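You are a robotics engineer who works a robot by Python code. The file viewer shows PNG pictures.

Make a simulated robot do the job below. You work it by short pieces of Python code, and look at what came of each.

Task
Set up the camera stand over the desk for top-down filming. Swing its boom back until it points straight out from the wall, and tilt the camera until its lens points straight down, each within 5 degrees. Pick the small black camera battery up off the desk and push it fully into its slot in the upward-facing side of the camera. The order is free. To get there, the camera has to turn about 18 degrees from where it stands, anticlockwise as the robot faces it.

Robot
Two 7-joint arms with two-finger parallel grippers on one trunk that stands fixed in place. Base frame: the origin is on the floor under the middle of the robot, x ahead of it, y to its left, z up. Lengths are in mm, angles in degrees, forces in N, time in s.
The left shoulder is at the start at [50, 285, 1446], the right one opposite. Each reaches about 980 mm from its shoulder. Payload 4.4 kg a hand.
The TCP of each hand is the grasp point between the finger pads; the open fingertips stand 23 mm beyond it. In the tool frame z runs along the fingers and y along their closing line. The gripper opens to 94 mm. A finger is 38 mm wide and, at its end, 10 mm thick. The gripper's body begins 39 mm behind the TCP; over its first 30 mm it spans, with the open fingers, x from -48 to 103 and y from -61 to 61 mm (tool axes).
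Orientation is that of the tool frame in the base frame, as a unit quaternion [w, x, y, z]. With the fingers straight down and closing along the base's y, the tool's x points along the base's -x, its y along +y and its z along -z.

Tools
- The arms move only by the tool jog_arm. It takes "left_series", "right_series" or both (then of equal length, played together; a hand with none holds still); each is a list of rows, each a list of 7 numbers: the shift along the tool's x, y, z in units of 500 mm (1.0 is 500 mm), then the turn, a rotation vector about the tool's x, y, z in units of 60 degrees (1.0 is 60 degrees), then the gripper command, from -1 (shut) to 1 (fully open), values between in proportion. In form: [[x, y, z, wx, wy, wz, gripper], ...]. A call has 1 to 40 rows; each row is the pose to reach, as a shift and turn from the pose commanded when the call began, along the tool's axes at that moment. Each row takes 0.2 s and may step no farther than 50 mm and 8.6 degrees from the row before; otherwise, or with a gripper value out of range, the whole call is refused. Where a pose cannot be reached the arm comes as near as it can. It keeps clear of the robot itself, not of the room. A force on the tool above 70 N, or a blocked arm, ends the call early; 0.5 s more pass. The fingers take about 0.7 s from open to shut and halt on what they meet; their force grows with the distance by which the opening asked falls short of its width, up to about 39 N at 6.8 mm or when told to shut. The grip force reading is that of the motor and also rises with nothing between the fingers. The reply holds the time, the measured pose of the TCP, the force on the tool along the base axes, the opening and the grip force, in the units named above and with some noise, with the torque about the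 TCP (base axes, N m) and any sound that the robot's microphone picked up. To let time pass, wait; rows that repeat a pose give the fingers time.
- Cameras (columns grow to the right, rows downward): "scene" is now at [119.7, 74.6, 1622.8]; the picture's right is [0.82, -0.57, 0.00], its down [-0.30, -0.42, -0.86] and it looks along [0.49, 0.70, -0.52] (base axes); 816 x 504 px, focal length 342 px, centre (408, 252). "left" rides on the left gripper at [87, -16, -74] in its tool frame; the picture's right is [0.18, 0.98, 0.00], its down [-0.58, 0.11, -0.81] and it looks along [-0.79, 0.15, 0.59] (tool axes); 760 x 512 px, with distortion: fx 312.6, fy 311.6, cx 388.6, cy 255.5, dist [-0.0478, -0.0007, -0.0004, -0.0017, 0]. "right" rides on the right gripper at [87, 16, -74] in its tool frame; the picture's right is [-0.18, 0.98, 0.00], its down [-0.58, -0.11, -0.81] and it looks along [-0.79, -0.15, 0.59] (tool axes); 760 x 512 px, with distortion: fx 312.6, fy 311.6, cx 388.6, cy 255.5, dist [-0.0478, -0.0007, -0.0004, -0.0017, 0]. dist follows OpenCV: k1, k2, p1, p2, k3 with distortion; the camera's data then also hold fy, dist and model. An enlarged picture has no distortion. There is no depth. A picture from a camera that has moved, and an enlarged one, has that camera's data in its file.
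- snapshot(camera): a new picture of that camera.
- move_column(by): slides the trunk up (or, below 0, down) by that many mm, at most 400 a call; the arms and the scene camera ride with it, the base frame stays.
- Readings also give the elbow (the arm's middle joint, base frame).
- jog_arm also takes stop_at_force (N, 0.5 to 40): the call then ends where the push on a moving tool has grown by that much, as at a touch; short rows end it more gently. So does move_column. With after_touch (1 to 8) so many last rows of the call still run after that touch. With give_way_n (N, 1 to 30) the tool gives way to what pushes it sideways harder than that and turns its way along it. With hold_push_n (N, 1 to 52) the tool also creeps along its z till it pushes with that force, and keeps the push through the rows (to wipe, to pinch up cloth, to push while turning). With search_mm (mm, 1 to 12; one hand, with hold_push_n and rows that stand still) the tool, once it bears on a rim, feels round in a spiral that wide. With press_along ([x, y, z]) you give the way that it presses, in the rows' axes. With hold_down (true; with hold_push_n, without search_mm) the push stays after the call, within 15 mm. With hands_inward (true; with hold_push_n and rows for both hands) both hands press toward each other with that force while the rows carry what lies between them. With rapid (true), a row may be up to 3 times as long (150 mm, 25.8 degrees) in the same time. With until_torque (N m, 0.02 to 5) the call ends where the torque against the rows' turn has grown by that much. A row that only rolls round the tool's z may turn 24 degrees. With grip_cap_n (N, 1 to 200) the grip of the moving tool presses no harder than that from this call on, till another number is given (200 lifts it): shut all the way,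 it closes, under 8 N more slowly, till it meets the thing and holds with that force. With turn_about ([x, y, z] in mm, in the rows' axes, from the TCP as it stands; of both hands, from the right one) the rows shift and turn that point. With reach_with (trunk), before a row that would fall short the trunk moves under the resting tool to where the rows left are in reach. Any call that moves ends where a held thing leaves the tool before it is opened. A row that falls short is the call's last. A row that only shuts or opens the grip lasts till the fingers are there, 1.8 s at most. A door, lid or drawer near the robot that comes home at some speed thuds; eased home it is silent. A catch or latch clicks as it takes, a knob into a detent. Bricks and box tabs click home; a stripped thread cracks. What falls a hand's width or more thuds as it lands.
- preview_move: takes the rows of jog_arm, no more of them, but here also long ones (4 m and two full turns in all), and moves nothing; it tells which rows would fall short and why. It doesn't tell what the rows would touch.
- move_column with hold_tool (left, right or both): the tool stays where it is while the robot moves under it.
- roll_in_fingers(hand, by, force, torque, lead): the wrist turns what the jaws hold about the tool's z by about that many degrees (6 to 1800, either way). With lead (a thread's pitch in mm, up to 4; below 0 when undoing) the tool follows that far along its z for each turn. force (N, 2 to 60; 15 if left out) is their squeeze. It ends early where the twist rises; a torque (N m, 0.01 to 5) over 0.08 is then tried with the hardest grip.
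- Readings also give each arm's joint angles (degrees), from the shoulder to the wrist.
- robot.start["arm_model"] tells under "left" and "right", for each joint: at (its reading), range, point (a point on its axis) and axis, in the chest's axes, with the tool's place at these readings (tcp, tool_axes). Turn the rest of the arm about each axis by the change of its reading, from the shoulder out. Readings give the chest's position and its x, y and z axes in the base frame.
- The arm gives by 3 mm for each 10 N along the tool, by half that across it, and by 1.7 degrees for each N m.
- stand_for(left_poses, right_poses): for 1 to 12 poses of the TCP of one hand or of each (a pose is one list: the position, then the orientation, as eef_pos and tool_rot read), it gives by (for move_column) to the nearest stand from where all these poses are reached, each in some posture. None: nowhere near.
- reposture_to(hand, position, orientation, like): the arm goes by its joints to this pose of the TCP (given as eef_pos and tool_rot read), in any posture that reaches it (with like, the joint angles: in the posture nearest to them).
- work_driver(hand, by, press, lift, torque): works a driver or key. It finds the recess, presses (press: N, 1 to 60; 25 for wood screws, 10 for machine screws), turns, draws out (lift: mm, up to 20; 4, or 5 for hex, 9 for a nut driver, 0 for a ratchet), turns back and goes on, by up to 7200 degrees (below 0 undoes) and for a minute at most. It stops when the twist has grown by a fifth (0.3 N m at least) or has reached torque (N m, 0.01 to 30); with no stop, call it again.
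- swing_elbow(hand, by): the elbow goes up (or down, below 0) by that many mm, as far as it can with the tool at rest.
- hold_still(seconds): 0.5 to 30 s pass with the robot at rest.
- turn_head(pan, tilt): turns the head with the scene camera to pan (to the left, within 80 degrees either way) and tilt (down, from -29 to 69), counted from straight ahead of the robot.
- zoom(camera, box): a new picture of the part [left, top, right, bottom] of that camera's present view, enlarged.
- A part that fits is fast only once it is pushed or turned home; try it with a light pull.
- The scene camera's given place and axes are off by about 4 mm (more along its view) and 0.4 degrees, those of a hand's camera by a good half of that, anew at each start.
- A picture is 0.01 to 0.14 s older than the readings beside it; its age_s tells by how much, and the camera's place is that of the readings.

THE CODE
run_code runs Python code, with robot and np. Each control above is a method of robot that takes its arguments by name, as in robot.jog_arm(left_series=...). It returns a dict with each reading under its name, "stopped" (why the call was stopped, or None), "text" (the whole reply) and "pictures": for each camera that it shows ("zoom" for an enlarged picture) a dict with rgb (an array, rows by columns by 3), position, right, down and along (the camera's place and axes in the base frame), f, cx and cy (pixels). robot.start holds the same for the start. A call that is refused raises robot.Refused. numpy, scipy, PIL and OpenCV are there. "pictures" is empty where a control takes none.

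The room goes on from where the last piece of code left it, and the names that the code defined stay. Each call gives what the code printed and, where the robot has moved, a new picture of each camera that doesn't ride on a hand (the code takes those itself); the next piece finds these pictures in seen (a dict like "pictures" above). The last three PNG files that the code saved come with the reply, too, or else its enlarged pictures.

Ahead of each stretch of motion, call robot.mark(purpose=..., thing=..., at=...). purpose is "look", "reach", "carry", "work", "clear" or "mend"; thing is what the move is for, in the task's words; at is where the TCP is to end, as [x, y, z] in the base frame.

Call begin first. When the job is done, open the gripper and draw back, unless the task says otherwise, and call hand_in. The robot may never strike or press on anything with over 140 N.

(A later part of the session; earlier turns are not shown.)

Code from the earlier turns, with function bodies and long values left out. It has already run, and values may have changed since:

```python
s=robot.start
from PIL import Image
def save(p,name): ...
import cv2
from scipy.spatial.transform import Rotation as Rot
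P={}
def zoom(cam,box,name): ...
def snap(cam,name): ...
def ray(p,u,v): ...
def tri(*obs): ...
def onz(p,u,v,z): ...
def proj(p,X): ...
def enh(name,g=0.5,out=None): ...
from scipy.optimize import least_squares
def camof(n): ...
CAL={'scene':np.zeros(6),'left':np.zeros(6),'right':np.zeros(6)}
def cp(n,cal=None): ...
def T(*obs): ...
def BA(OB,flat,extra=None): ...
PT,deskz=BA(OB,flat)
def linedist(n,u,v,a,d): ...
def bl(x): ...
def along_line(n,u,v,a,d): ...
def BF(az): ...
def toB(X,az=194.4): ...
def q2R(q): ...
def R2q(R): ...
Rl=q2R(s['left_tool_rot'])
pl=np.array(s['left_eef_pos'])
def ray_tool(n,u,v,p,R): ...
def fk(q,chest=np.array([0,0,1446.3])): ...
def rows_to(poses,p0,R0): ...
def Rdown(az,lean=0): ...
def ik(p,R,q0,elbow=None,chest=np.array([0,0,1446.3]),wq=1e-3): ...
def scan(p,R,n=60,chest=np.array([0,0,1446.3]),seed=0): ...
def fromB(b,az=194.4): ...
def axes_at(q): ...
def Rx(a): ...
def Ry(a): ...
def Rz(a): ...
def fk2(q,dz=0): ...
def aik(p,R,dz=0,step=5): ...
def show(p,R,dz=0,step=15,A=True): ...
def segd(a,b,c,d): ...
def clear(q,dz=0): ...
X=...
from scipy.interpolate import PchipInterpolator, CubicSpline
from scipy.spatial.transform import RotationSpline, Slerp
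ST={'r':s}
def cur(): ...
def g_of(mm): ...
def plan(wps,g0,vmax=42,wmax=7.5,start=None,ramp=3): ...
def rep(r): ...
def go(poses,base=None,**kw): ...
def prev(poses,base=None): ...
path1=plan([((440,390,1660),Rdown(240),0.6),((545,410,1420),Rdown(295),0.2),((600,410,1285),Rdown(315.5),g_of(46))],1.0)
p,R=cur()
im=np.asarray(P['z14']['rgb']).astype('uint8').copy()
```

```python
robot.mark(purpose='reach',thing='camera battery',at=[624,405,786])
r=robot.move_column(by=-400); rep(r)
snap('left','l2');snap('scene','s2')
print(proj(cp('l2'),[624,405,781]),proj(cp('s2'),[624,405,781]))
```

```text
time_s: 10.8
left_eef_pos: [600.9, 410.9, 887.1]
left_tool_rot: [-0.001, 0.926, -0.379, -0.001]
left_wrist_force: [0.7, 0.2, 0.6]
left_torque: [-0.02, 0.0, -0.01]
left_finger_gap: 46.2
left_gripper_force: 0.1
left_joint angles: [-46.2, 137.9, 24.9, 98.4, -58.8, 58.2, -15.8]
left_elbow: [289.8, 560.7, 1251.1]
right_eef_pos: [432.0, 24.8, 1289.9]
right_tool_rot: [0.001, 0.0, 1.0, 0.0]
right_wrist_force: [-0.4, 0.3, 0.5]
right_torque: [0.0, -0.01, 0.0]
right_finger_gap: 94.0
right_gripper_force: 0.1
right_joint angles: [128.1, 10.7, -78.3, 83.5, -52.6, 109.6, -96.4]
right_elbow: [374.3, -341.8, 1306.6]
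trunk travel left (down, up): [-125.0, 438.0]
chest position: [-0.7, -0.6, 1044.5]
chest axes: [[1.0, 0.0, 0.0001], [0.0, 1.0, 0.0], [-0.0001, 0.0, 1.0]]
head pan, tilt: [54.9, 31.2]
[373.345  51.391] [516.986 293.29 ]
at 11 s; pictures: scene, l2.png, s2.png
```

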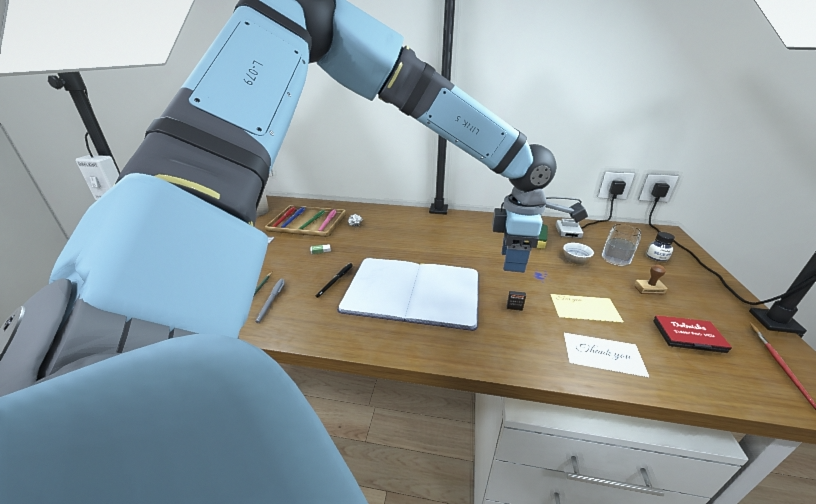

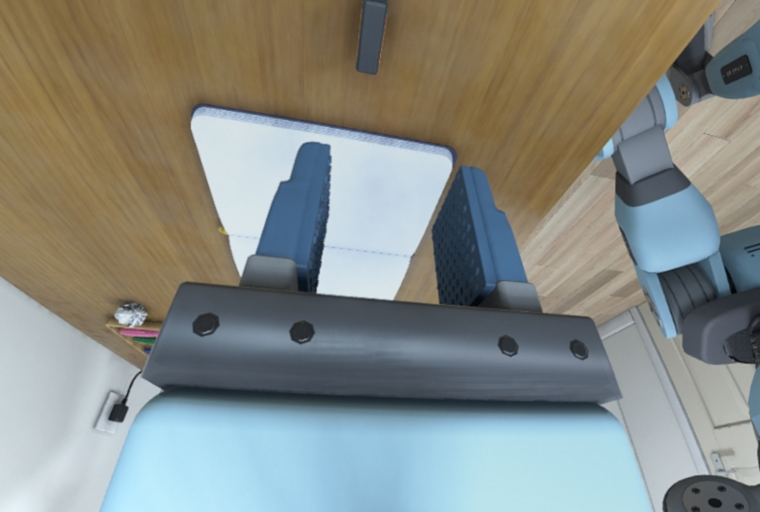

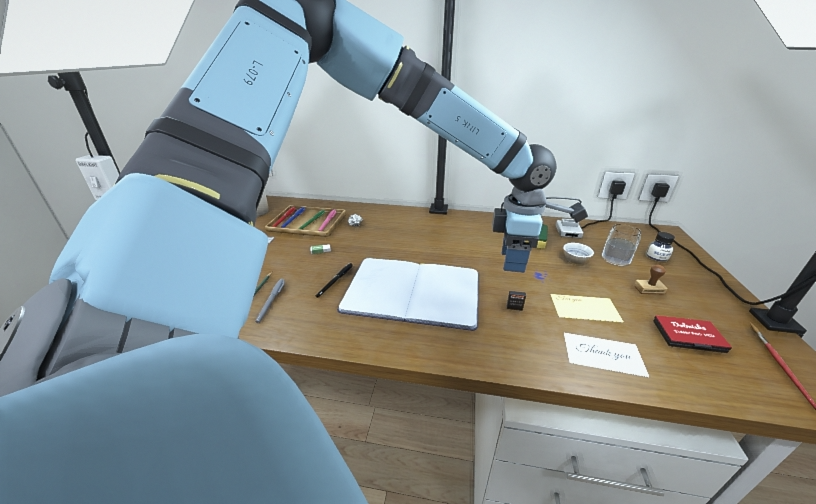

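```python
zoom('scene',[485,272,549,316],'z15');enh('z15',0.7)
zoom('left',[310,0,435,84],'lz14');enh('lz14',0.7)
zoom('scene',[540,285,665,385],'z16')
def box_pts(c,az,dims):
    a=np.radians(az);x=np.array([np.cos(a),np.sin(a),0]);y=np.array([-np.sin(a),np.cos(a),0])
    return [np.array(c)+sx*x*dims[0]/2+sy*y*dims[1]/2+[0,0,sz*dims[2]/2] for sx in(-1,1) for sy in(-1,1) for sz in(-1,1)]
def draw_box(n,pts,g=0.7,col=(255,0,0),im=None):
    if im is None: im=(255*(np.asarray(P[n]['rgb'])/255.)**g).astype('uint8').copy()
    uv=[proj(cp(n),X) for X in pts]
    for i in range(8):
        for b in (1,2,4):
            if not i&b: cv2.line(im,tuple((uv[i]*16).astype(int)),tuple((uv[i|b]*16).astype(int)),col,1,cv2.LINE_AA,4)
    Image.fromarray(im).save(n+'.png'); return im
B0=box_pts((624.2,405.5,761.3),315.5,(34,11,40))
draw_box('z15',B0);draw_box('lz14',B0)
```

```text
at 11 s; pictures: z16.png, z15.png, lz14.png
```

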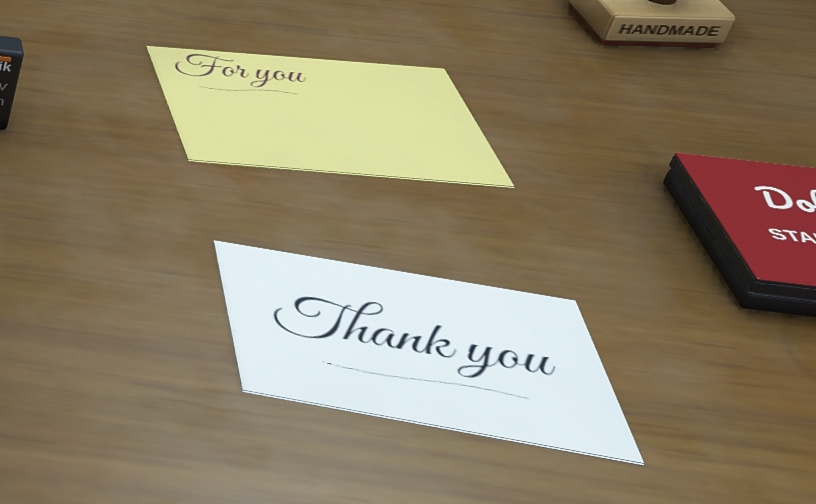

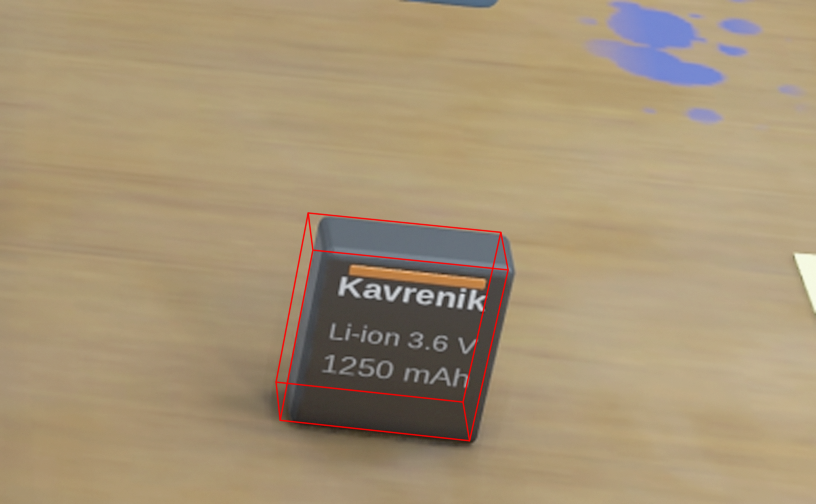

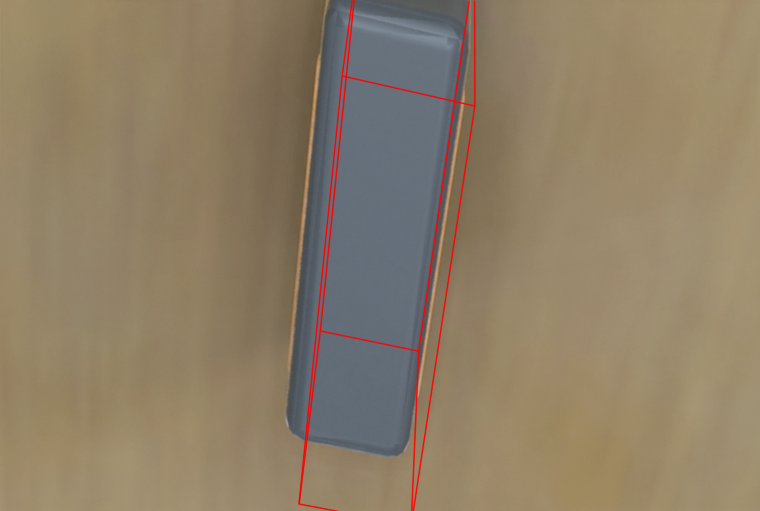

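```python
def camtool(n,r):
    p=np.array(r['left_eef_pos']);R=q2R(r['left_tool_rot']);c=P[n]
    return R.T@(c['position']-p), R.T@np.array([c['right'],c['down'],c['along']]).T
print(camtool('l0',s));print(camtool('l2',ST['r']))
rr=robot.snapshot(camera='left'); print(rr.keys())
print(fk2(ST['r']['left_joint angles'],-401.8)[0])
zoom('left',[270,125,560,320],'lz15');enh('lz15',0.7)
zoom('scene',[490,215,560,280],'z17');enh('z17',0.6)
p,R=cur()
draw_box('z17',[p+R@[x,y,z_] for x in(-19,19) for y in (23.1,33.1) for z_ in (-27,23)],0.6)
```

```text
(array([ 84.7  , -16.25 , -74.768]), array([[ 0.185, -0.581, -0.793],
       [ 0.983,  0.108,  0.15 ],
       [-0.002, -0.807,  0.591]]))
(array([ 87.217, -17.588, -73.308]), array([[ 0.184, -0.581, -0.793],
       [ 0.983,  0.108,  0.149],
       [-0.001, -0.807,  0.591]]))
dict_keys(['stopped', 'text', 'taken', 'pictures'])
[602.059 410.356 886.071]
at 11 s; pictures: lz15.png, z17.png
```

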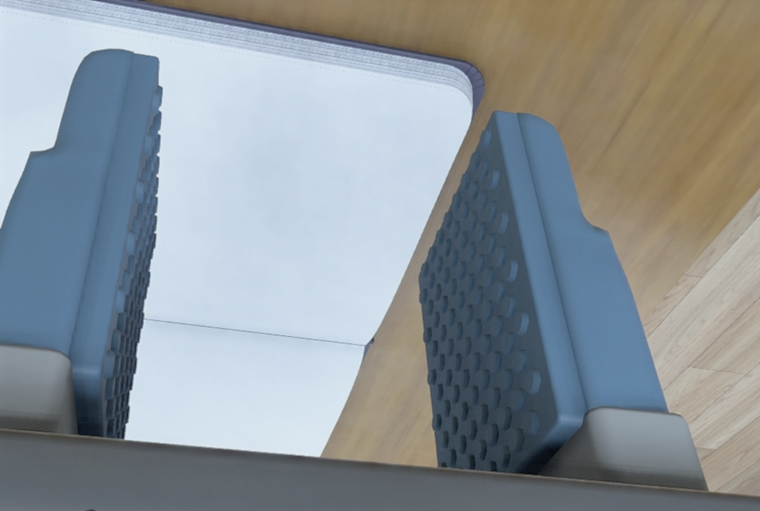

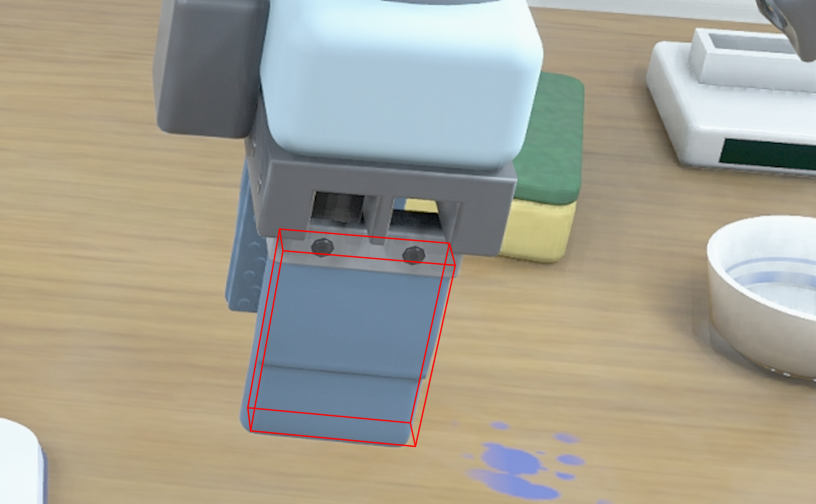

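```python
Rct=camtool('l2',ST['r'])[1]; U,_,Vt=np.linalg.svd(Rct); Rct=U@Vt
def dirT(n,u,v,dr=np.zeros(3)):
    c,d=ray(P[n],u,v); Rc_=np.array([P[n]['right'],P[n]['down'],P[n]['along']]).T
    return Rct@Rot.from_rotvec(np.radians(dr)).as_matrix()@np.linalg.solve(Rc_,d)
fo=[('lz15',159,56,1,-23.1),('lz15',494,111,1,23.1),('lz15',418,268,-1,23.1),('l0',519,176.5,1,47),('l0',481,235,-1,47),('l0',259.5,133.5,1,-47),('l0',271,200,-1,-47)]
def res(x):
    r=[]
    for n,u,v,sx,y in fo:
        X=np.array([sx*x[3],y+np.sign(y)*x[4],23.]); d=dirT(n,u,v,CAL['left'][3:]); r+=list(np.cross(X-x[:3],d)/(0.2 if n!='l0' else 0.4))
    r+=list((x[:3]-[87,-16,-74])/2.0); r.append((x[4]-0.5)/0.5)
    return r
o=least_squares(res,[87,-16,-74,18,0.5]);print(o.x,np.round(o.fun,1))
CT=o.x[:3]
print('BA says',np.array([87,-16,-74])+Rct@CAL['left'][:3])
for nm,(u,v) in dict(a=(286,436),b=(406,459),c=(466,22),d=(326,0)).items():
    d=dirT('lz14',u,v,CAL['left'][3:]); print(nm,(CT+d*(105.8-CT[2])/d[2]).round(1))
p,R=cur(); print('old est in tool',R.T@(np.array([624.2,405.5,781.3])-p))
```

```text
[ 84.142 -15.612 -71.808  17.326   0.579] [-0.   0.6  0.1 -1.8 -0.7 -0.9  1.4 -0.9  1.8 -1.  -1.2  0.1 -0.9 -2.8  0.9 -0.2  0.6  0.  -0.9  6.2  1.1 -1.4  0.2  1.1  0.2]
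BA says [ 85.538 -14.664 -71.621]
a [  7.5 -19.  105.8]
b [  7.6  -7.6 105.8]
c [ 41.1  -7.9 105.8]
d [ 40.4 -19.1 105.8]
old est in tool [ 20.676 -12.37  105.76 ]
at 11 s; pictures: none, as the robot has not moved
```

```python
p,R=cur()
tgt=p+R@[24.5,-13.2,103.5]; print(tgt)
robot.mark(purpose='reach',thing='camera battery',at=[float(a) for a in tgt])
path=plan([(tgt+[-1,0,48],R,g_of(46)),(tgt,R,g_of(40))],g_of(46),vmax=22)
prev(path)
r=go(path)
snap('left','l3');zoom('left',[270,60,560,320],'lz16');enh('lz16',0.7)
zoom('scene',[470,250,560,320],'z18');enh('z18',0.7)
```

```text
[627.511 403.404 783.551]
8 every row is in reach
time_s: 13.2
left_eef_pos: [631.4, 402.3, 781.4]
left_tool_rot: [0.001, 0.926, -0.378, -0.002]
left_wrist_force: [-0.5, 0.2, 0.6]
left_torque: [0.02, 0.01, -0.03]
left_finger_gap: 44.0
left_gripper_force: 0.1
left_joint angles: [-60.0, 142.3, 25.8, 91.5, -59.7, 49.2, -16.1]
left_elbow: [352.5, 535.7, 1199.6]
right_eef_pos: [430.2, 25.0, 1289.2]
right_tool_rot: [0.001, 0.0, 1.0, 0.0]
right_wrist_force: [0.2, 0.3, -0.6]
right_torque: [-0.03, 0.0, 0.0]
right_finger_gap: 94.0
right_gripper_force: 0.0
right_joint angles: [128.1, 10.7, -78.3, 83.6, -52.6, 109.6, -96.3]
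right_elbow: [375.6, -341.9, 1305.0]
left joints allow a turn about the tool's z of: [160.0, -190.0]
trunk travel left (down, up): [-125.0, 438.0]
chest position: [-0.6, -0.6, 1044.5]
chest axes: [[1.0, 0.0, 0.0], [0.0, 1.0, 0.0], [0.0, 0.0, 1.0]]
head pan, tilt: [54.9, 31.2]
at 13 s; pictures: scene, l3.png, lz16.png, z18.png
```

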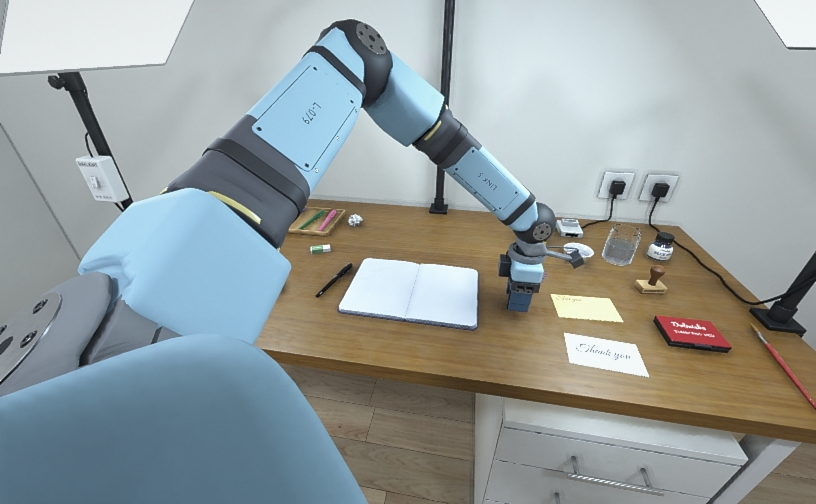

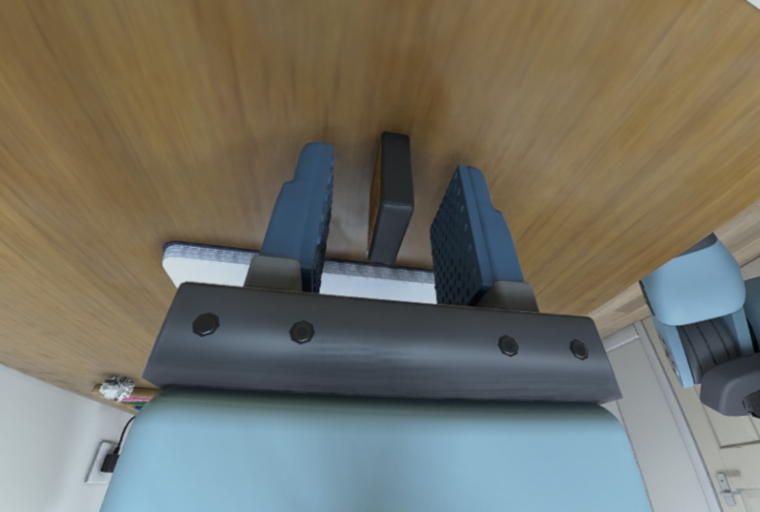

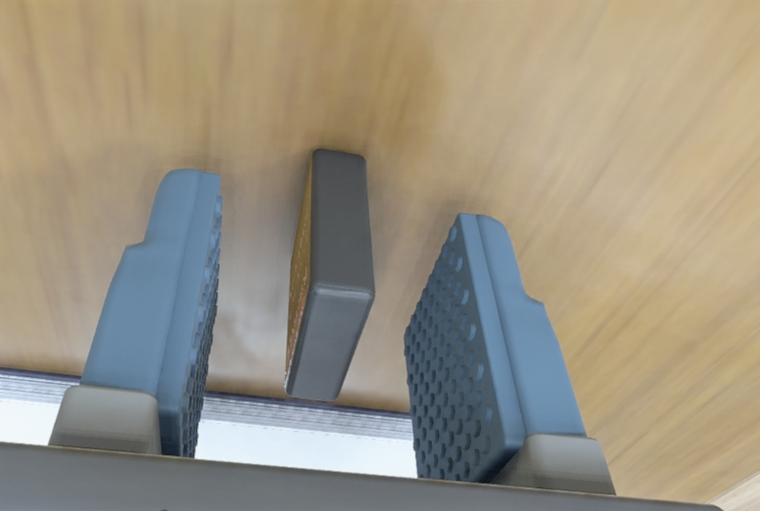

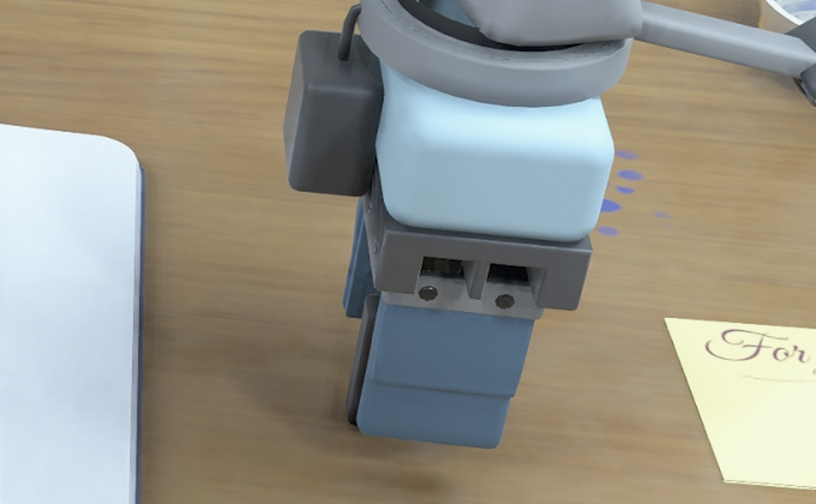

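```python
print(camtool('l3',ST['r'])[0], P['l3']['position']-P['l2']['position'], fk2(ST['r']['left_joint angles'],-401.8)[0])
def projT(n,X):
    Rr=Rct@Rot.from_rotvec(np.radians(CAL['left'][3:])).as_matrix()
    q=dict(P[n]); q['position']=CT; q['right'],q['down'],q['along']=Rr.T; return proj(q,X)
def fitbatt(obs,n,dims=(33.3,10.6,39.3),free_rot=False):
    def pts(x):
        Rb=Rot.from_rotvec(np.radians(x[3:6])).as_matrix()
        return [x[:3]+Rb@(np.array(sg)*dims/2) for sg,_ in obs]
    def res(x): return np.r_[np.concatenate([projT(n,X)-uv for X,(_,uv) in zip(pts(x),obs)]),x[3:]*(0.3 if free_rot else 10)]
    o=least_squares(res,[0,0,22,0,0,0]); print(o.x.round(2),o.fun.round(1)); return o.x
fitbatt([((1,-1,1),(313,148)),((1,1,1),(366,154)),((1,-1,-1),(311,286)),((1,1,-1),(375,293)),((-1,-1,-1),(285,395)),((-1,1,-1),(336,402))],'lz16')
```

```text
[ 85.374 -16.407 -74.808] [  28.7   -7.8 -104.3] [629.656 402.923 780.595]
[-0.61  0.03 19.12  0.01  0.11 -0.  ] [ 1.2 -0.6 -1.2  1.9  0.7 -2.4 -0.9 -1.   0.8  2.4 -0.6  0.6  0.1  1.1 -0. ]
at 13 s; pictures: none, as the robot has not moved
```

```python
robot.mark(purpose='reach',thing='camera battery',at=[631,402,783])
r=robot.jog_arm(left_series=[[0,0,-2/500,0,0,0,g_of(28)],[0,0,-2/500,0,0,0,g_of(16)],[0,0,-2/500,0,0,0,-1]]); rep(r)
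zoom('left',[320,100,470,290],'lz17');enh('lz17',0.7)
```

```text
time_s: 14.2
left_eef_pos: [628.8, 402.9, 783.1]
left_tool_rot: [0.0, 0.926, -0.378, -0.002]
left_wrist_force: [0.9, 0.5, 1.3]
left_mean force: [-0.13, -0.03, 1.02]
left_torque: [0.05, -0.01, 0.0]
left_finger_gap: 11.3
left_gripper_force: 39.1
left_joint angles: [-59.7, 142.3, 25.8, 91.5, -59.6, 49.4, -16.1]
left_elbow: [352.3, 533.2, 1200.0]
right_eef_pos: [429.9, 24.9, 1289.3]
right_tool_rot: [0.001, 0.0, 1.0, 0.0]
right_wrist_force: [0.6, -0.1, 0.4]
right_mean force: [0.12, 0.1, -0.25]
right_torque: [-0.04, -0.01, -0.01]
right_finger_gap: 94.0
right_gripper_force: 0.0
right_joint angles: [128.1, 10.7, -78.3, 83.7, -52.6, 109.6, -96.3]
right_elbow: [375.6, -341.9, 1305.0]
left joints allow a turn about the tool's z of: [160.0, -190.0]
trunk travel left (down, up): [-125.0, 438.0]
chest position: [-0.7, -0.7, 1044.6]
chest axes: [[1.0, 0.0, 0.0002], [0.0, 1.0, 0.0001], [-0.0002, -0.0001, 1.0]]
head pan, tilt: [54.9, 31.2]
at 14 s; pictures: scene, lz17.png
```

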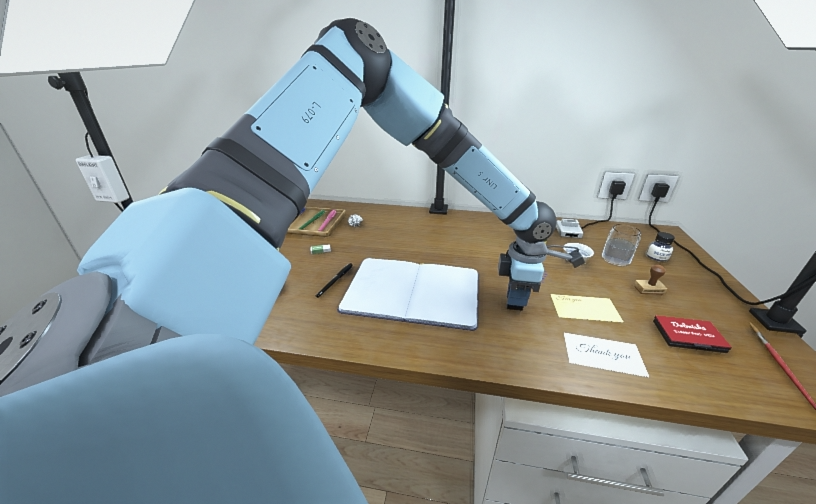

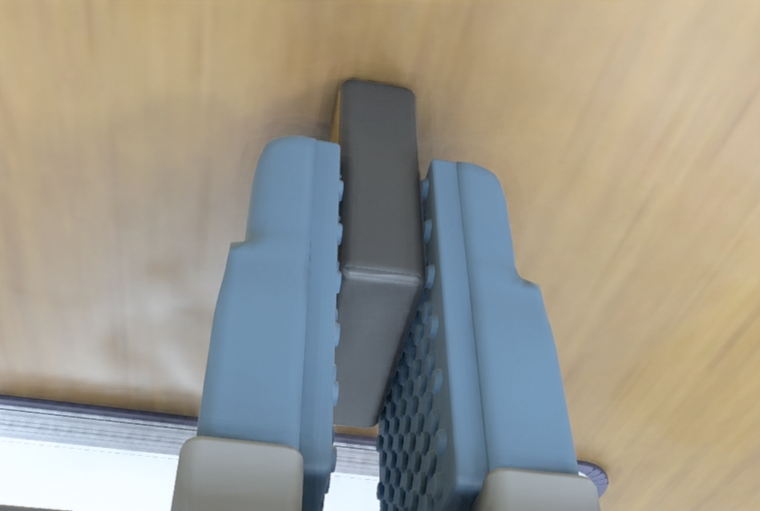

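```python
bt=fitbatt([((1,-1,1),(340,77)),((1,1,1),(416,88)),((1,-1,-1),(339,269)),((1,1,-1),(425,279)),((-1,1,-1),(378,428))],'lz17')
p,R=cur()
slot_rim=np.mean([PT[k] for k in('Ai','Bi','Ci','Di')],0); print(slot_rim)
robot.mark(purpose='carry',thing='camera battery',at=[405,718,1470])
path=plan([(p+[-2,0,50],R,-1),((570,430,940),Rdown(308,4),-1),((510,490,1070),Rdown(297,10),-1)],-1)
prev(path)
r=go(path)
print(clear(r['left_joint angles'],-400),[clear(r['left_joint angles'],dz) for dz in(-300,-200,0)])
```

```text
[-0.36 -0.31 20.76  0.11  0.25 -0.17] [ 3.5  1.1 -2.3  1.8  0.8 -3.5  1.4 -2.1 -4.1  4.3  1.1  2.5 -1.7]
[ 401.175  732.056 1432.267]
11 every row is in reach
time_s: 16.8
left_eef_pos: [509.3, 489.9, 1068.8]
left_tool_rot: [-0.044, 0.849, -0.521, -0.074]
left_wrist_force: [0.5, -0.1, 0.2]
left_torque: [0.01, -0.01, -0.04]
left_finger_gap: 11.3
left_gripper_force: 38.7
left_joint angles: [-20.1, 126.3, 23.2, 103.9, -63.3, 89.1, -37.5]
left_elbow: [154.8, 620.0, 1276.7]
right_eef_pos: [430.0, 25.1, 1289.3]
right_tool_rot: [0.001, 0.0, 1.0, 0.0]
right_wrist_force: [1.1, 0.2, -1.0]
right_torque: [0.0, 0.01, 0.02]
right_finger_gap: 94.0
right_gripper_force: 0.1
right_joint angles: [128.1, 10.7, -78.3, 83.6, -52.6, 109.6, -96.3]
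right_elbow: [375.6, -341.9, 1305.0]
left joints allow a turn about the tool's z of: [140.0, -220.0]
trunk travel left (down, up): [-125.0, 438.0]
chest position: [-0.6, -0.5, 1044.4]
chest axes: [[1.0, 0.0, 0.0001], [0.0, 1.0, -0.0001], [-0.0001, 0.0001, 1.0]]
head pan, tilt: [54.9, 31.2]
{'lampL': 223, 'cam': 248, 'boom': 370, 'lampR': 351, 'rhand': 628} [{'lampL': 214, 'cam': 228, 'boom': 308, 'lampR': 314, 'rhand': 563}, {'lampL': 248, 'cam': 228, 'boom': 270, 'lampR': 308, 'rhand': 509}, {'lampL': 387, 'cam': 297, 'boom': 297, 'lampR': 340, 'rhand': 450}]
at 17 s; pictures: scene
```

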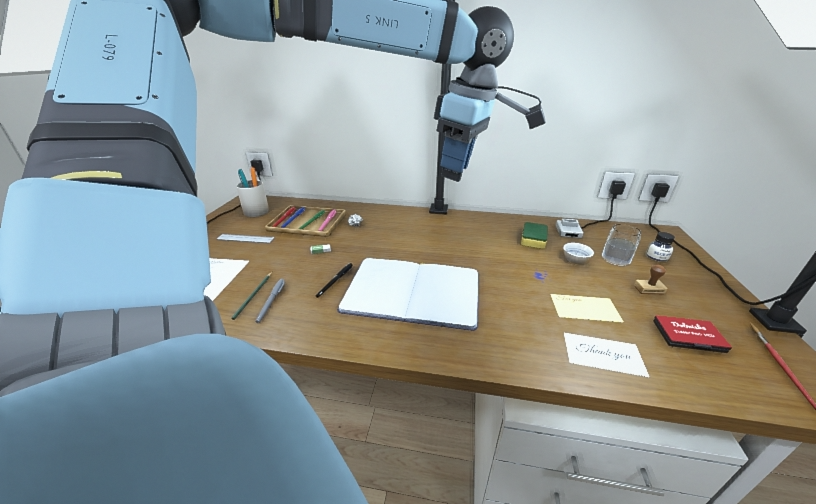

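```python
robot.mark(purpose='carry',thing='camera battery',at=[405,718,1470])
r=robot.move_column(by=400); rep(r)
snap('left','l4');snap('scene','s4')
p,R=cur(); print(proj(cp('s4'),p+R@[0,0,30]))
```

```text
time_s: 22.1
left_eef_pos: [508.8, 490.6, 1467.9]
left_tool_rot: [-0.044, 0.849, -0.521, -0.074]
left_wrist_force: [0.2, 0.1, -0.8]
left_torque: [0.01, -0.05, 0.02]
left_finger_gap: 11.3
left_gripper_force: 39.1
left_joint angles: [-20.1, 126.2, 23.2, 103.9, -63.3, 89.1, -37.5]
left_elbow: [155.5, 619.1, 1676.6]
right_eef_pos: [432.5, 26.1, 1688.7]
right_tool_rot: [0.001, 0.0, 1.0, 0.0]
right_wrist_force: [0.1, 0.5, 0.5]
right_torque: [0.03, -0.02, 0.0]
right_finger_gap: 94.0
right_gripper_force: 0.0
right_joint angles: [128.1, 10.7, -78.3, 83.7, -52.6, 109.6, -96.2]
right_elbow: [374.8, -344.2, 1704.6]
trunk travel left (down, up): [-525.0, 38.0]
chest position: [-0.1, 0.4, 1445.5]
chest axes: [[1.0, 0.0, -0.0001], [0.0, 1.0, -0.0001], [0.0001, 0.0001, 1.0]]
head pan, tilt: [54.9, 31.2]
[453.615 170.614]
at 22 s; pictures: scene, l4.png, s4.png
```

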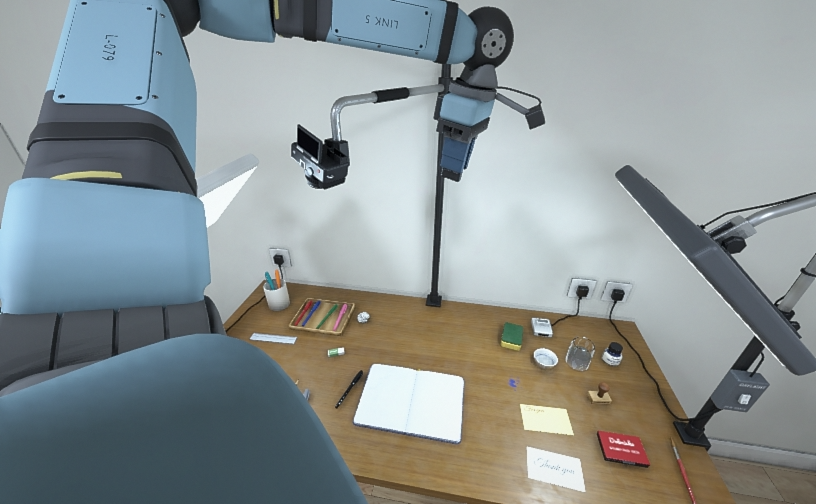

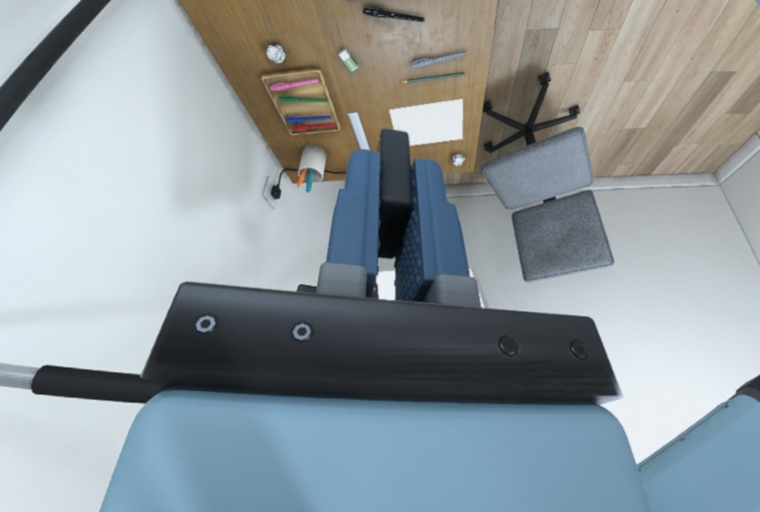

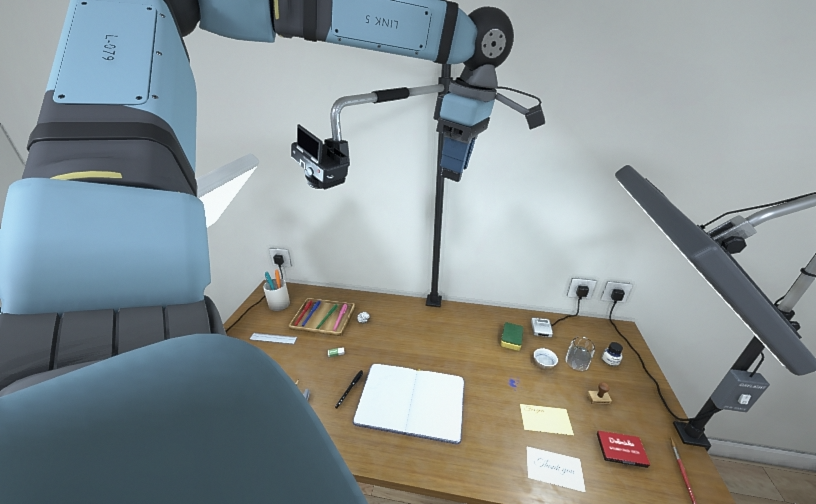

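```python
def base():
    r=ST['r']; c=robot.snapshot(camera='left')['pictures']['left']
    R=q2R(r['left_tool_rot']); pc=np.array(c['position'])-R@[86.2,-16.3,-74.2]
    return pc,R
print(base()[0],cur()[0],fk2(ST['r']['left_joint angles'],-0.8)[0])
Rin=Rdown(284.6,18.1)
hov=slot_rim-Rin[:,2]*61; print(hov,toB(hov))
robot.mark(purpose='carry',thing='camera battery',at=[float(a) for a in slot_rim-Rin[:,2]*27])
b=base()
path=plan([(fromB((430,150,1497)),Rdown(287,16.5),-1),(hov,Rin,-1)],-1,vmax=36,start=b)
prev(path,b)
r=go(path,b)
print(base()[0])
snap('left','l5');zoom('scene',[300,100,390,190],'z19');enh('z19',0.6);zoom('left',[310,40,490,220],'lz18');enh('lz18',0.6)
```

```text
[ 509.202  491.407 1467.628] [ 508.8  490.6 1467.9] [ 508.96   490.48  1469.109]
[ 405.952  713.717 1490.249] [ 434.2   66.6 1490.2]
10 every row is in reach
time_s: 24.6
left_eef_pos: [406.6, 712.1, 1492.3]
left_tool_rot: [-0.097, 0.781, -0.604, -0.124]
left_wrist_force: [0.1, 0.2, -0.1]
left_torque: [0.02, -0.01, -0.03]
left_finger_gap: 11.3
left_gripper_force: 38.9
left_joint angles: [17.3, 114.3, -11.2, 98.8, -83.5, 98.8, -73.9]
left_elbow: [19.5, 667.8, 1613.7]
right_eef_pos: [432.9, 26.1, 1688.9]
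right_tool_rot: [0.001, 0.0, 1.0, 0.0]
right_wrist_force: [0.0, -0.1, -0.5]
right_torque: [0.02, 0.03, 0.0]
right_finger_gap: 94.0
right_gripper_force: 0.0
right_joint angles: [128.0, 10.8, -78.3, 83.9, -52.6, 109.5, -96.2]
right_elbow: [377.8, -344.7, 1705.0]
left joints allow a turn about the tool's z of: [90.0, -260.0]
trunk travel left (down, up): [-525.0, 38.0]
chest position: [-0.2, 0.0, 1447.1]
chest axes: [[1.0, 0.0001, -0.0001], [-0.0001, 1.0, -0.0002], [0.0001, 0.0002, 1.0]]
head pan, tilt: [54.9, 31.2]
[ 405.417  712.658 1491.76 ]
at 25 s; pictures: scene, l5.png, z19.png, lz18.png
```

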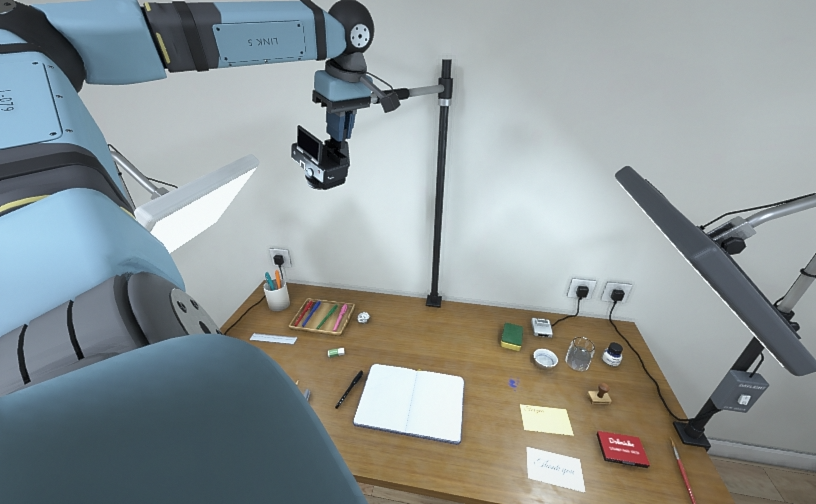

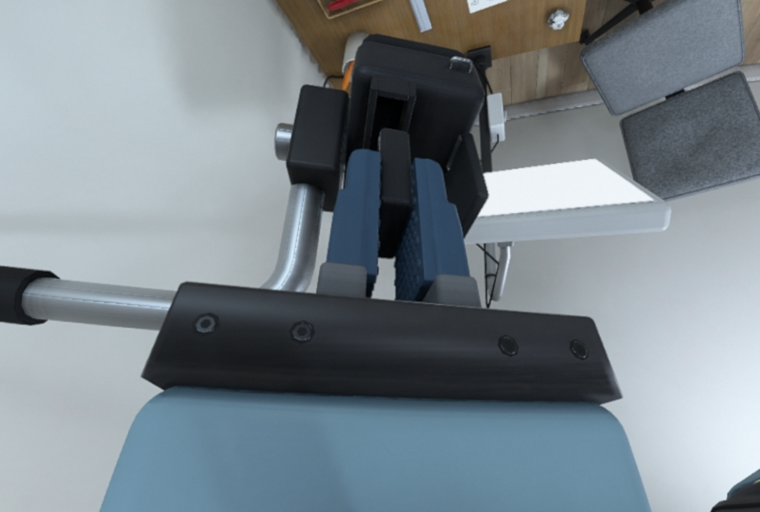

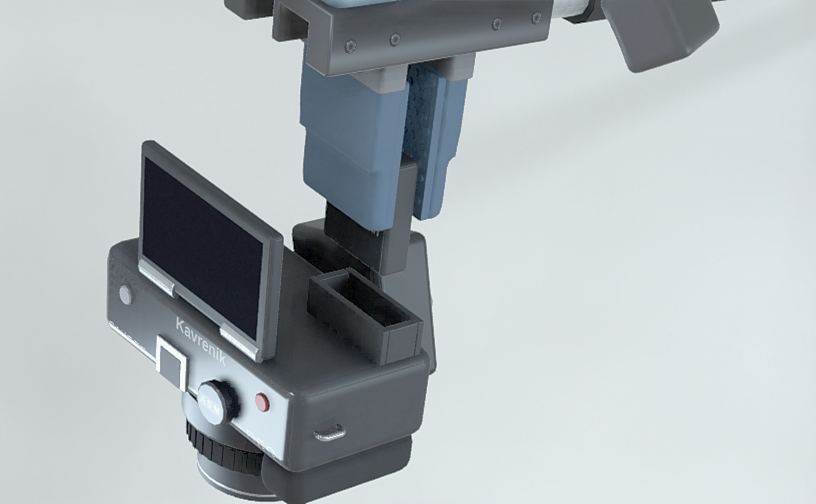

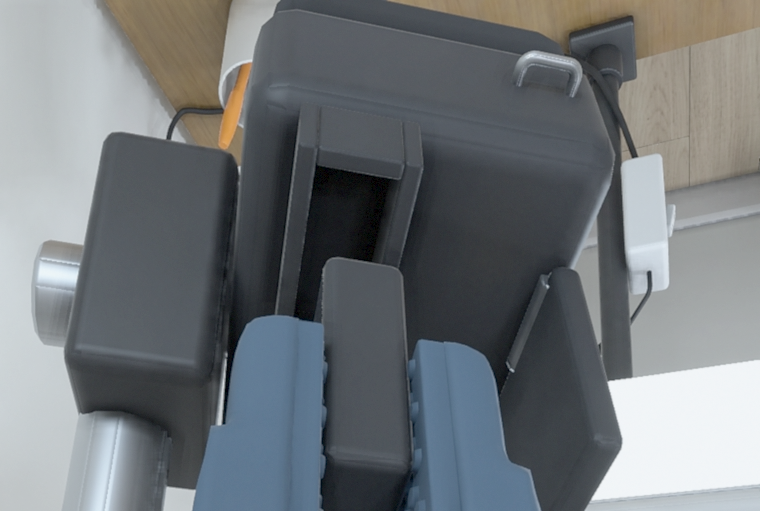

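```python
def zavg(cam,box,name,gain=3.0,n=6):
    acc=[]
    for i in range(n):
        p=robot.zoom(camera=cam,box=box)['pictures']['zoom']; acc.append(p['rgb'].astype(float))
    p['rgb']=np.mean(acc,0);P[name]=p
    Image.fromarray(np.clip(255*(p['rgb']*gain/255)**0.7,0,255).astype('uint8')).save(name+'.png')
zavg('scene',[318,128,362,168],'z20',2.2)
zavg('left',[350,70,435,165],'lz19',2.2)
```

```text
at 25 s; pictures: z20.png, lz19.png
```

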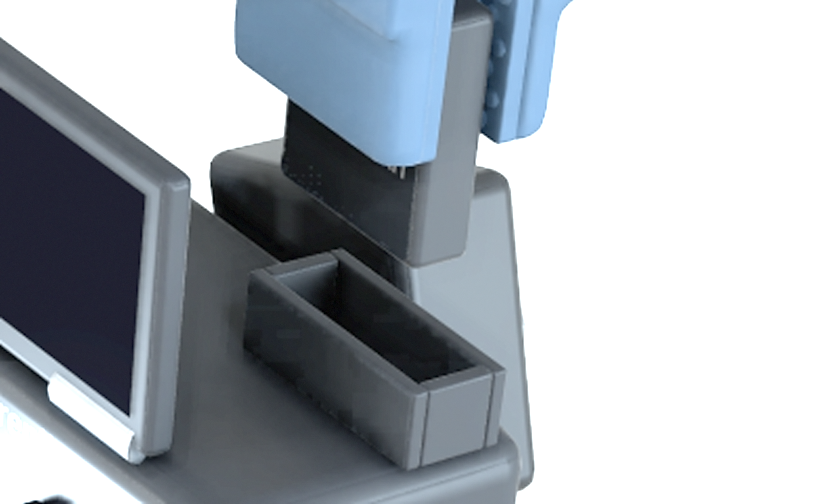

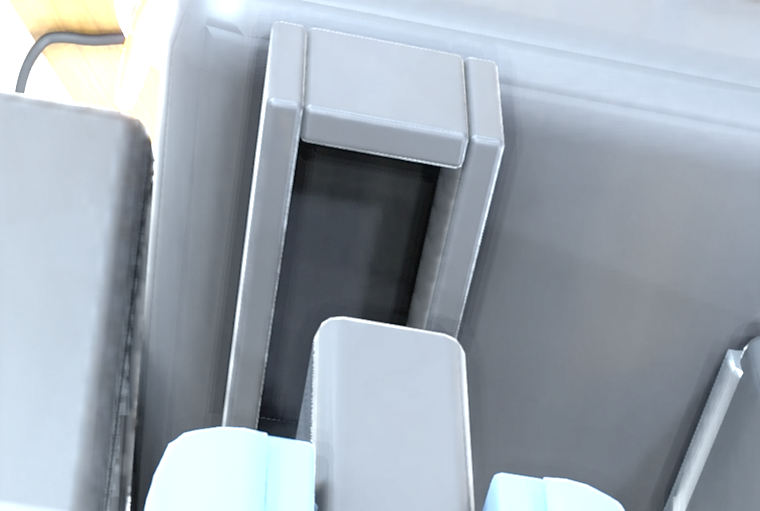

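```python
pb,Rb=base()
def inT(n):
    q=cp(n); q['position']=Rb.T@(q['position']-pb)
    for k in('right','down','along'): q[k]=Rb.T@q[k]
    return q
def handT(n):
    Rr=Rct@Rot.from_rotvec(np.radians(CAL['left'][3:])).as_matrix()
    q=dict(P[n]); q['position']=CT; q['right'],q['down'],q['along']=Rr.T; return q
S_,H_=inT('z20'),handT('lz19')
pp=dict(Ci=[(477,365),(300,140)],Di=[(418,383),(462,168)],Co=[(505,370),(268,100)],Do=[(411,394),(505,143)],bC=[(466,257),(315,314)],bD=[(412,268),(465,338)])
Q={}
for k,(a,b_) in pp.items():
    Q[k],e=tri((S_,*a),(H_,*b_)); print(k,Q[k],e)
def ony(q,uv,y):
    c,d=ray(q,*uv); return (c+d*(y-c[1])/d[1]).round(1)
print('Ai',ony(S_,(272,277),Q['Di'][1]),'Bi',ony(S_,(331,259),Q['Ci'][1]),'bA',ony(S_,(281,172),Q['bD'][1]),'btopD',ony(S_,(441,20),Q['bD'][1]))
def onzT(q,uv,z_):
    c,d=ray(q,*uv); return (c+d*(z_-c[2])/d[2]).round(1)
print('wall-side inner edge',[onzT(H_,uv,Q['Ci'][2]) for uv in((299,145),(258,425))],'robot-side',[onzT(H_,uv,Q['Di'][2]) for uv in((462,170),(424,328))])
print('prior rim in tool',Rb.T@(slot_rim-pb))
```

```text
Ci [17.  -7.8 63.5] [0.5, 0.5]
Di [17.8  5.6 62.7] [0.1, 0.1]
Co [ 19.9 -10.9  63.4] [0.2, 0.2]
Do [20.2  8.8 62.8] [0.4, 0.4]
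bC [13.1 -5.8 45.5] [0.0, 0.0]
bD [13.9  6.1 44.4] [0.1, 0.1]
Ai [-18.9   5.6  63.4] Bi [-20.4  -7.8  63.9] bA [-18.4   6.1  44.4] btopD [14.2  6.1  3. ]
wall-side inner edge [array([17. , -8. , 63.5]), array([-10.1,  -7.8,  63.5])] robot-side [array([17.8,  5.6, 62.7]), array([ 3.2,  5.6, 62.7])]
prior rim in tool [-0.355 -0.665 62.714]
at 25 s; pictures: none, as the robot has not moved
```

```python
def rel(rows,g=-1,**kw):
    rr=[[a[0]/500,a[1]/500,a[2]/500,*([x/60 for x in a[3:6]] if len(a)>=6 else [0,0,0]),(a[6] if len(a)>6 else g)] for a in rows]
    r=robot.jog_arm(left_series=[[float(v) for v in a] for a in rr],**kw); rep(r); return r
robot.mark(purpose='work',thing='camera battery',at=[float(a) for a in pb+Rb@[2,-1.2,32.5]])
r=rel([(1,-0.6,5),(2,-1.2,11),(2,-1.2,15)])
pb0=pb.copy(); pb,Rb=base(); print(Rb.T@(pb-pb0))
zavg('scene',[318,132,362,172],'z21',2.2)
zavg('left',[350,90,435,185],'lz20',2.2)
```

```text
time_s: 25.6
left_eef_pos: [407.3, 715.0, 1476.2]
left_tool_rot: [-0.098, 0.782, -0.603, -0.123]
left_wrist_force: [-0.1, 0.3, -0.9]
left_torque: [0.03, 0.03, 0.03]
left_finger_gap: 11.3
left_gripper_force: 38.8
left_joint angles: [17.6, 113.4, -12.8, 99.3, -84.5, 97.5, -73.5]
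left_elbow: [20.0, 671.2, 1606.4]
right_eef_pos: [430.7, 25.2, 1689.6]
right_tool_rot: [0.001, 0.0, 1.0, 0.0]
right_wrist_force: [-0.6, -0.2, 0.3]
right_torque: [0.01, -0.01, 0.01]
right_finger_gap: 94.0
right_gripper_force: 0.0
right_joint angles: [128.0, 10.8, -78.3, 83.9, -52.6, 109.5, -96.2]
right_elbow: [377.6, -345.4, 1704.2]
left joints allow a turn about the tool's z of: [90.0, -260.0]
trunk travel left (down, up): [-525.0, 38.0]
chest position: [-0.4, -0.5, 1447.1]
chest axes: [[1.0, 0.0, 0.0001], [0.0, 1.0, 0.0002], [-0.0001, -0.0002, 1.0]]
head pan, tilt: [54.9, 31.2]
[ 2.815 -1.833 15.392]
at 26 s; pictures: scene, z21.png, lz20.png
```

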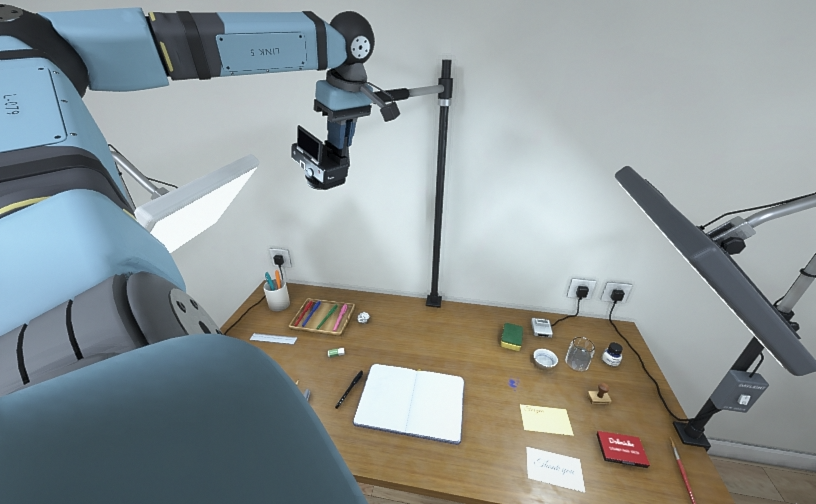

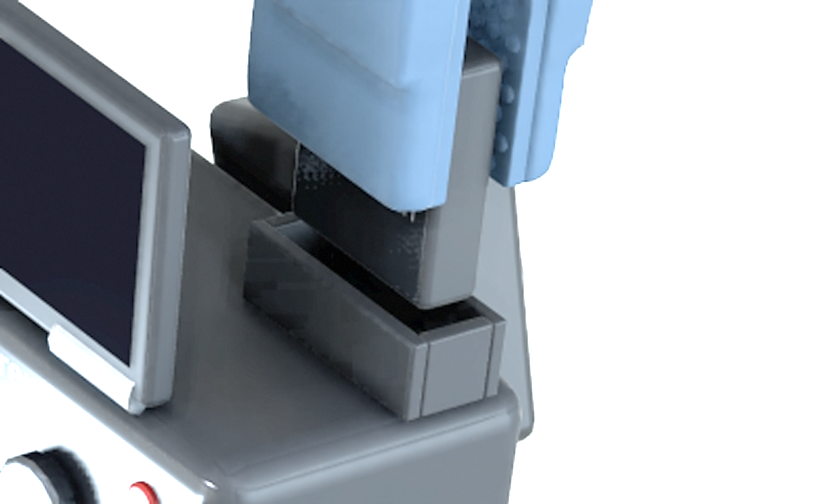

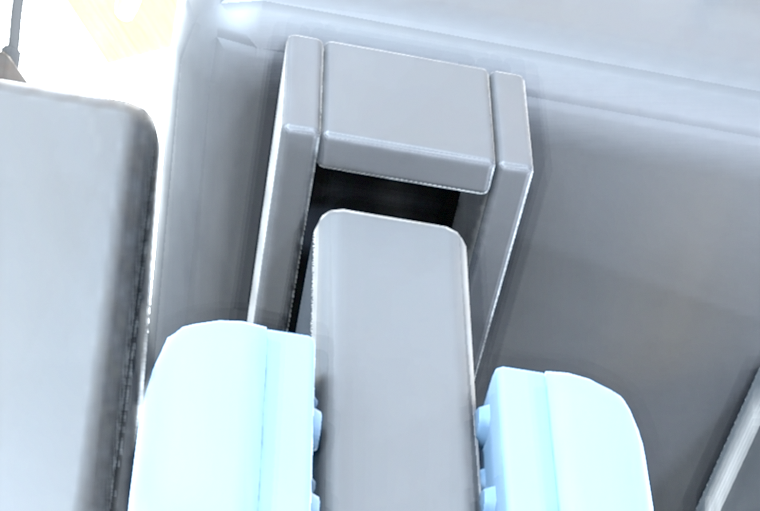

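```python
S_,H_=inT('z21'),handT('lz20')
pp=dict(Ci=[(478,315),(317,165)],Di=[(418,333),(488,193)],Co=[(505,320),(283,125)],Do=[(411,344),(534,169)],bC=[(474,296),(315,206)],bD=[(421,308),(466,230)])
for k,(a,b_) in pp.items():
    Q[k],e=tri((S_,*a),(H_,*b_)); print(k,Q[k],e)
print('Ai',ony(S_,(272,227),Q['Di'][1]),'bA',ony(S_,(291,212),Q['bD'][1]))
```

```text
Ci [14.5 -5.7 47.9] [0.6, 0.6]
Di [15.3  7.7 47.3] [0.4, 0.4]
Co [17.4 -8.8 47.9] [0.5, 0.5]
Do [17.6 10.9 47.3] [0.6, 0.6]
bC [13.  -5.6 45.2] [0.4, 0.4]
bD [13.7  6.2 44. ] [0.5, 0.5]
Ai [-21.6   7.7  47.6] bA [-19.1   6.2  44. ]
at 26 s; pictures: none, as the robot has not moved
```

```python
robot.mark(purpose='work',thing='camera battery',at=[float(a) for a in pb+Rb@[0,0.7,17]])
pmouth=pb.copy()
r=rel([(0,0.6,2),(0,0.6,5),(0,0.6,8),(0,0.6,11),(0,0.6,13.5),(0,0.6,16),(0,0.6,18),(0,0.6,20)],stop_at_force=10)
pb,Rb=base(); print(Rb.T@(pb-pmouth), Rb.T@np.array(r['left_wrist_force']))
zavg('scene',[318,132,362,172],'z22',2.2)
zavg('left',[350,100,435,195],'lz21',2.2)
```

```text
time_s: 27.4
left_eef_pos: [403.5, 720.7, 1461.9]
left_tool_rot: [-0.1, 0.781, -0.604, -0.125]
left_wrist_force: [2.0, 0.3, 8.6]
left_torque: [0.16, -0.01, -0.03]
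left_finger_gap: 11.3
left_gripper_force: 39.1
left_joint angles: [19.1, 112.8, -15.9, 99.8, -85.7, 96.0, -73.5]
left_elbow: [17.6, 676.1, 1599.4]
right_eef_pos: [431.6, 23.6, 1688.4]
right_tool_rot: [0.001, 0.0, 1.0, 0.0]
right_wrist_force: [-0.3, 0.5, -0.3]
right_torque: [0.01, -0.02, -0.01]
right_finger_gap: 94.0
right_gripper_force: 0.2
right_joint angles: [128.0, 10.8, -78.3, 83.9, -52.6, 109.5, -96.2]
right_elbow: [377.6, -345.4, 1704.2]
left joints allow a turn about the tool's z of: [90.0, -260.0]
trunk travel left (down, up): [-525.0, 38.0]
chest position: [-0.4, -2.0, 1446.5]
chest axes: [[1.0, 0.0, 0.0002], [0.0, 1.0, 0.0008], [-0.0002, -0.0008, 1.0]]
head pan, tilt: [54.9, 31.2]
heard: snap
[-1.417  1.919 15.76 ] [-2.514 -2.056 -8.216]
at 27 s; pictures: scene, z22.png, lz21.png
```

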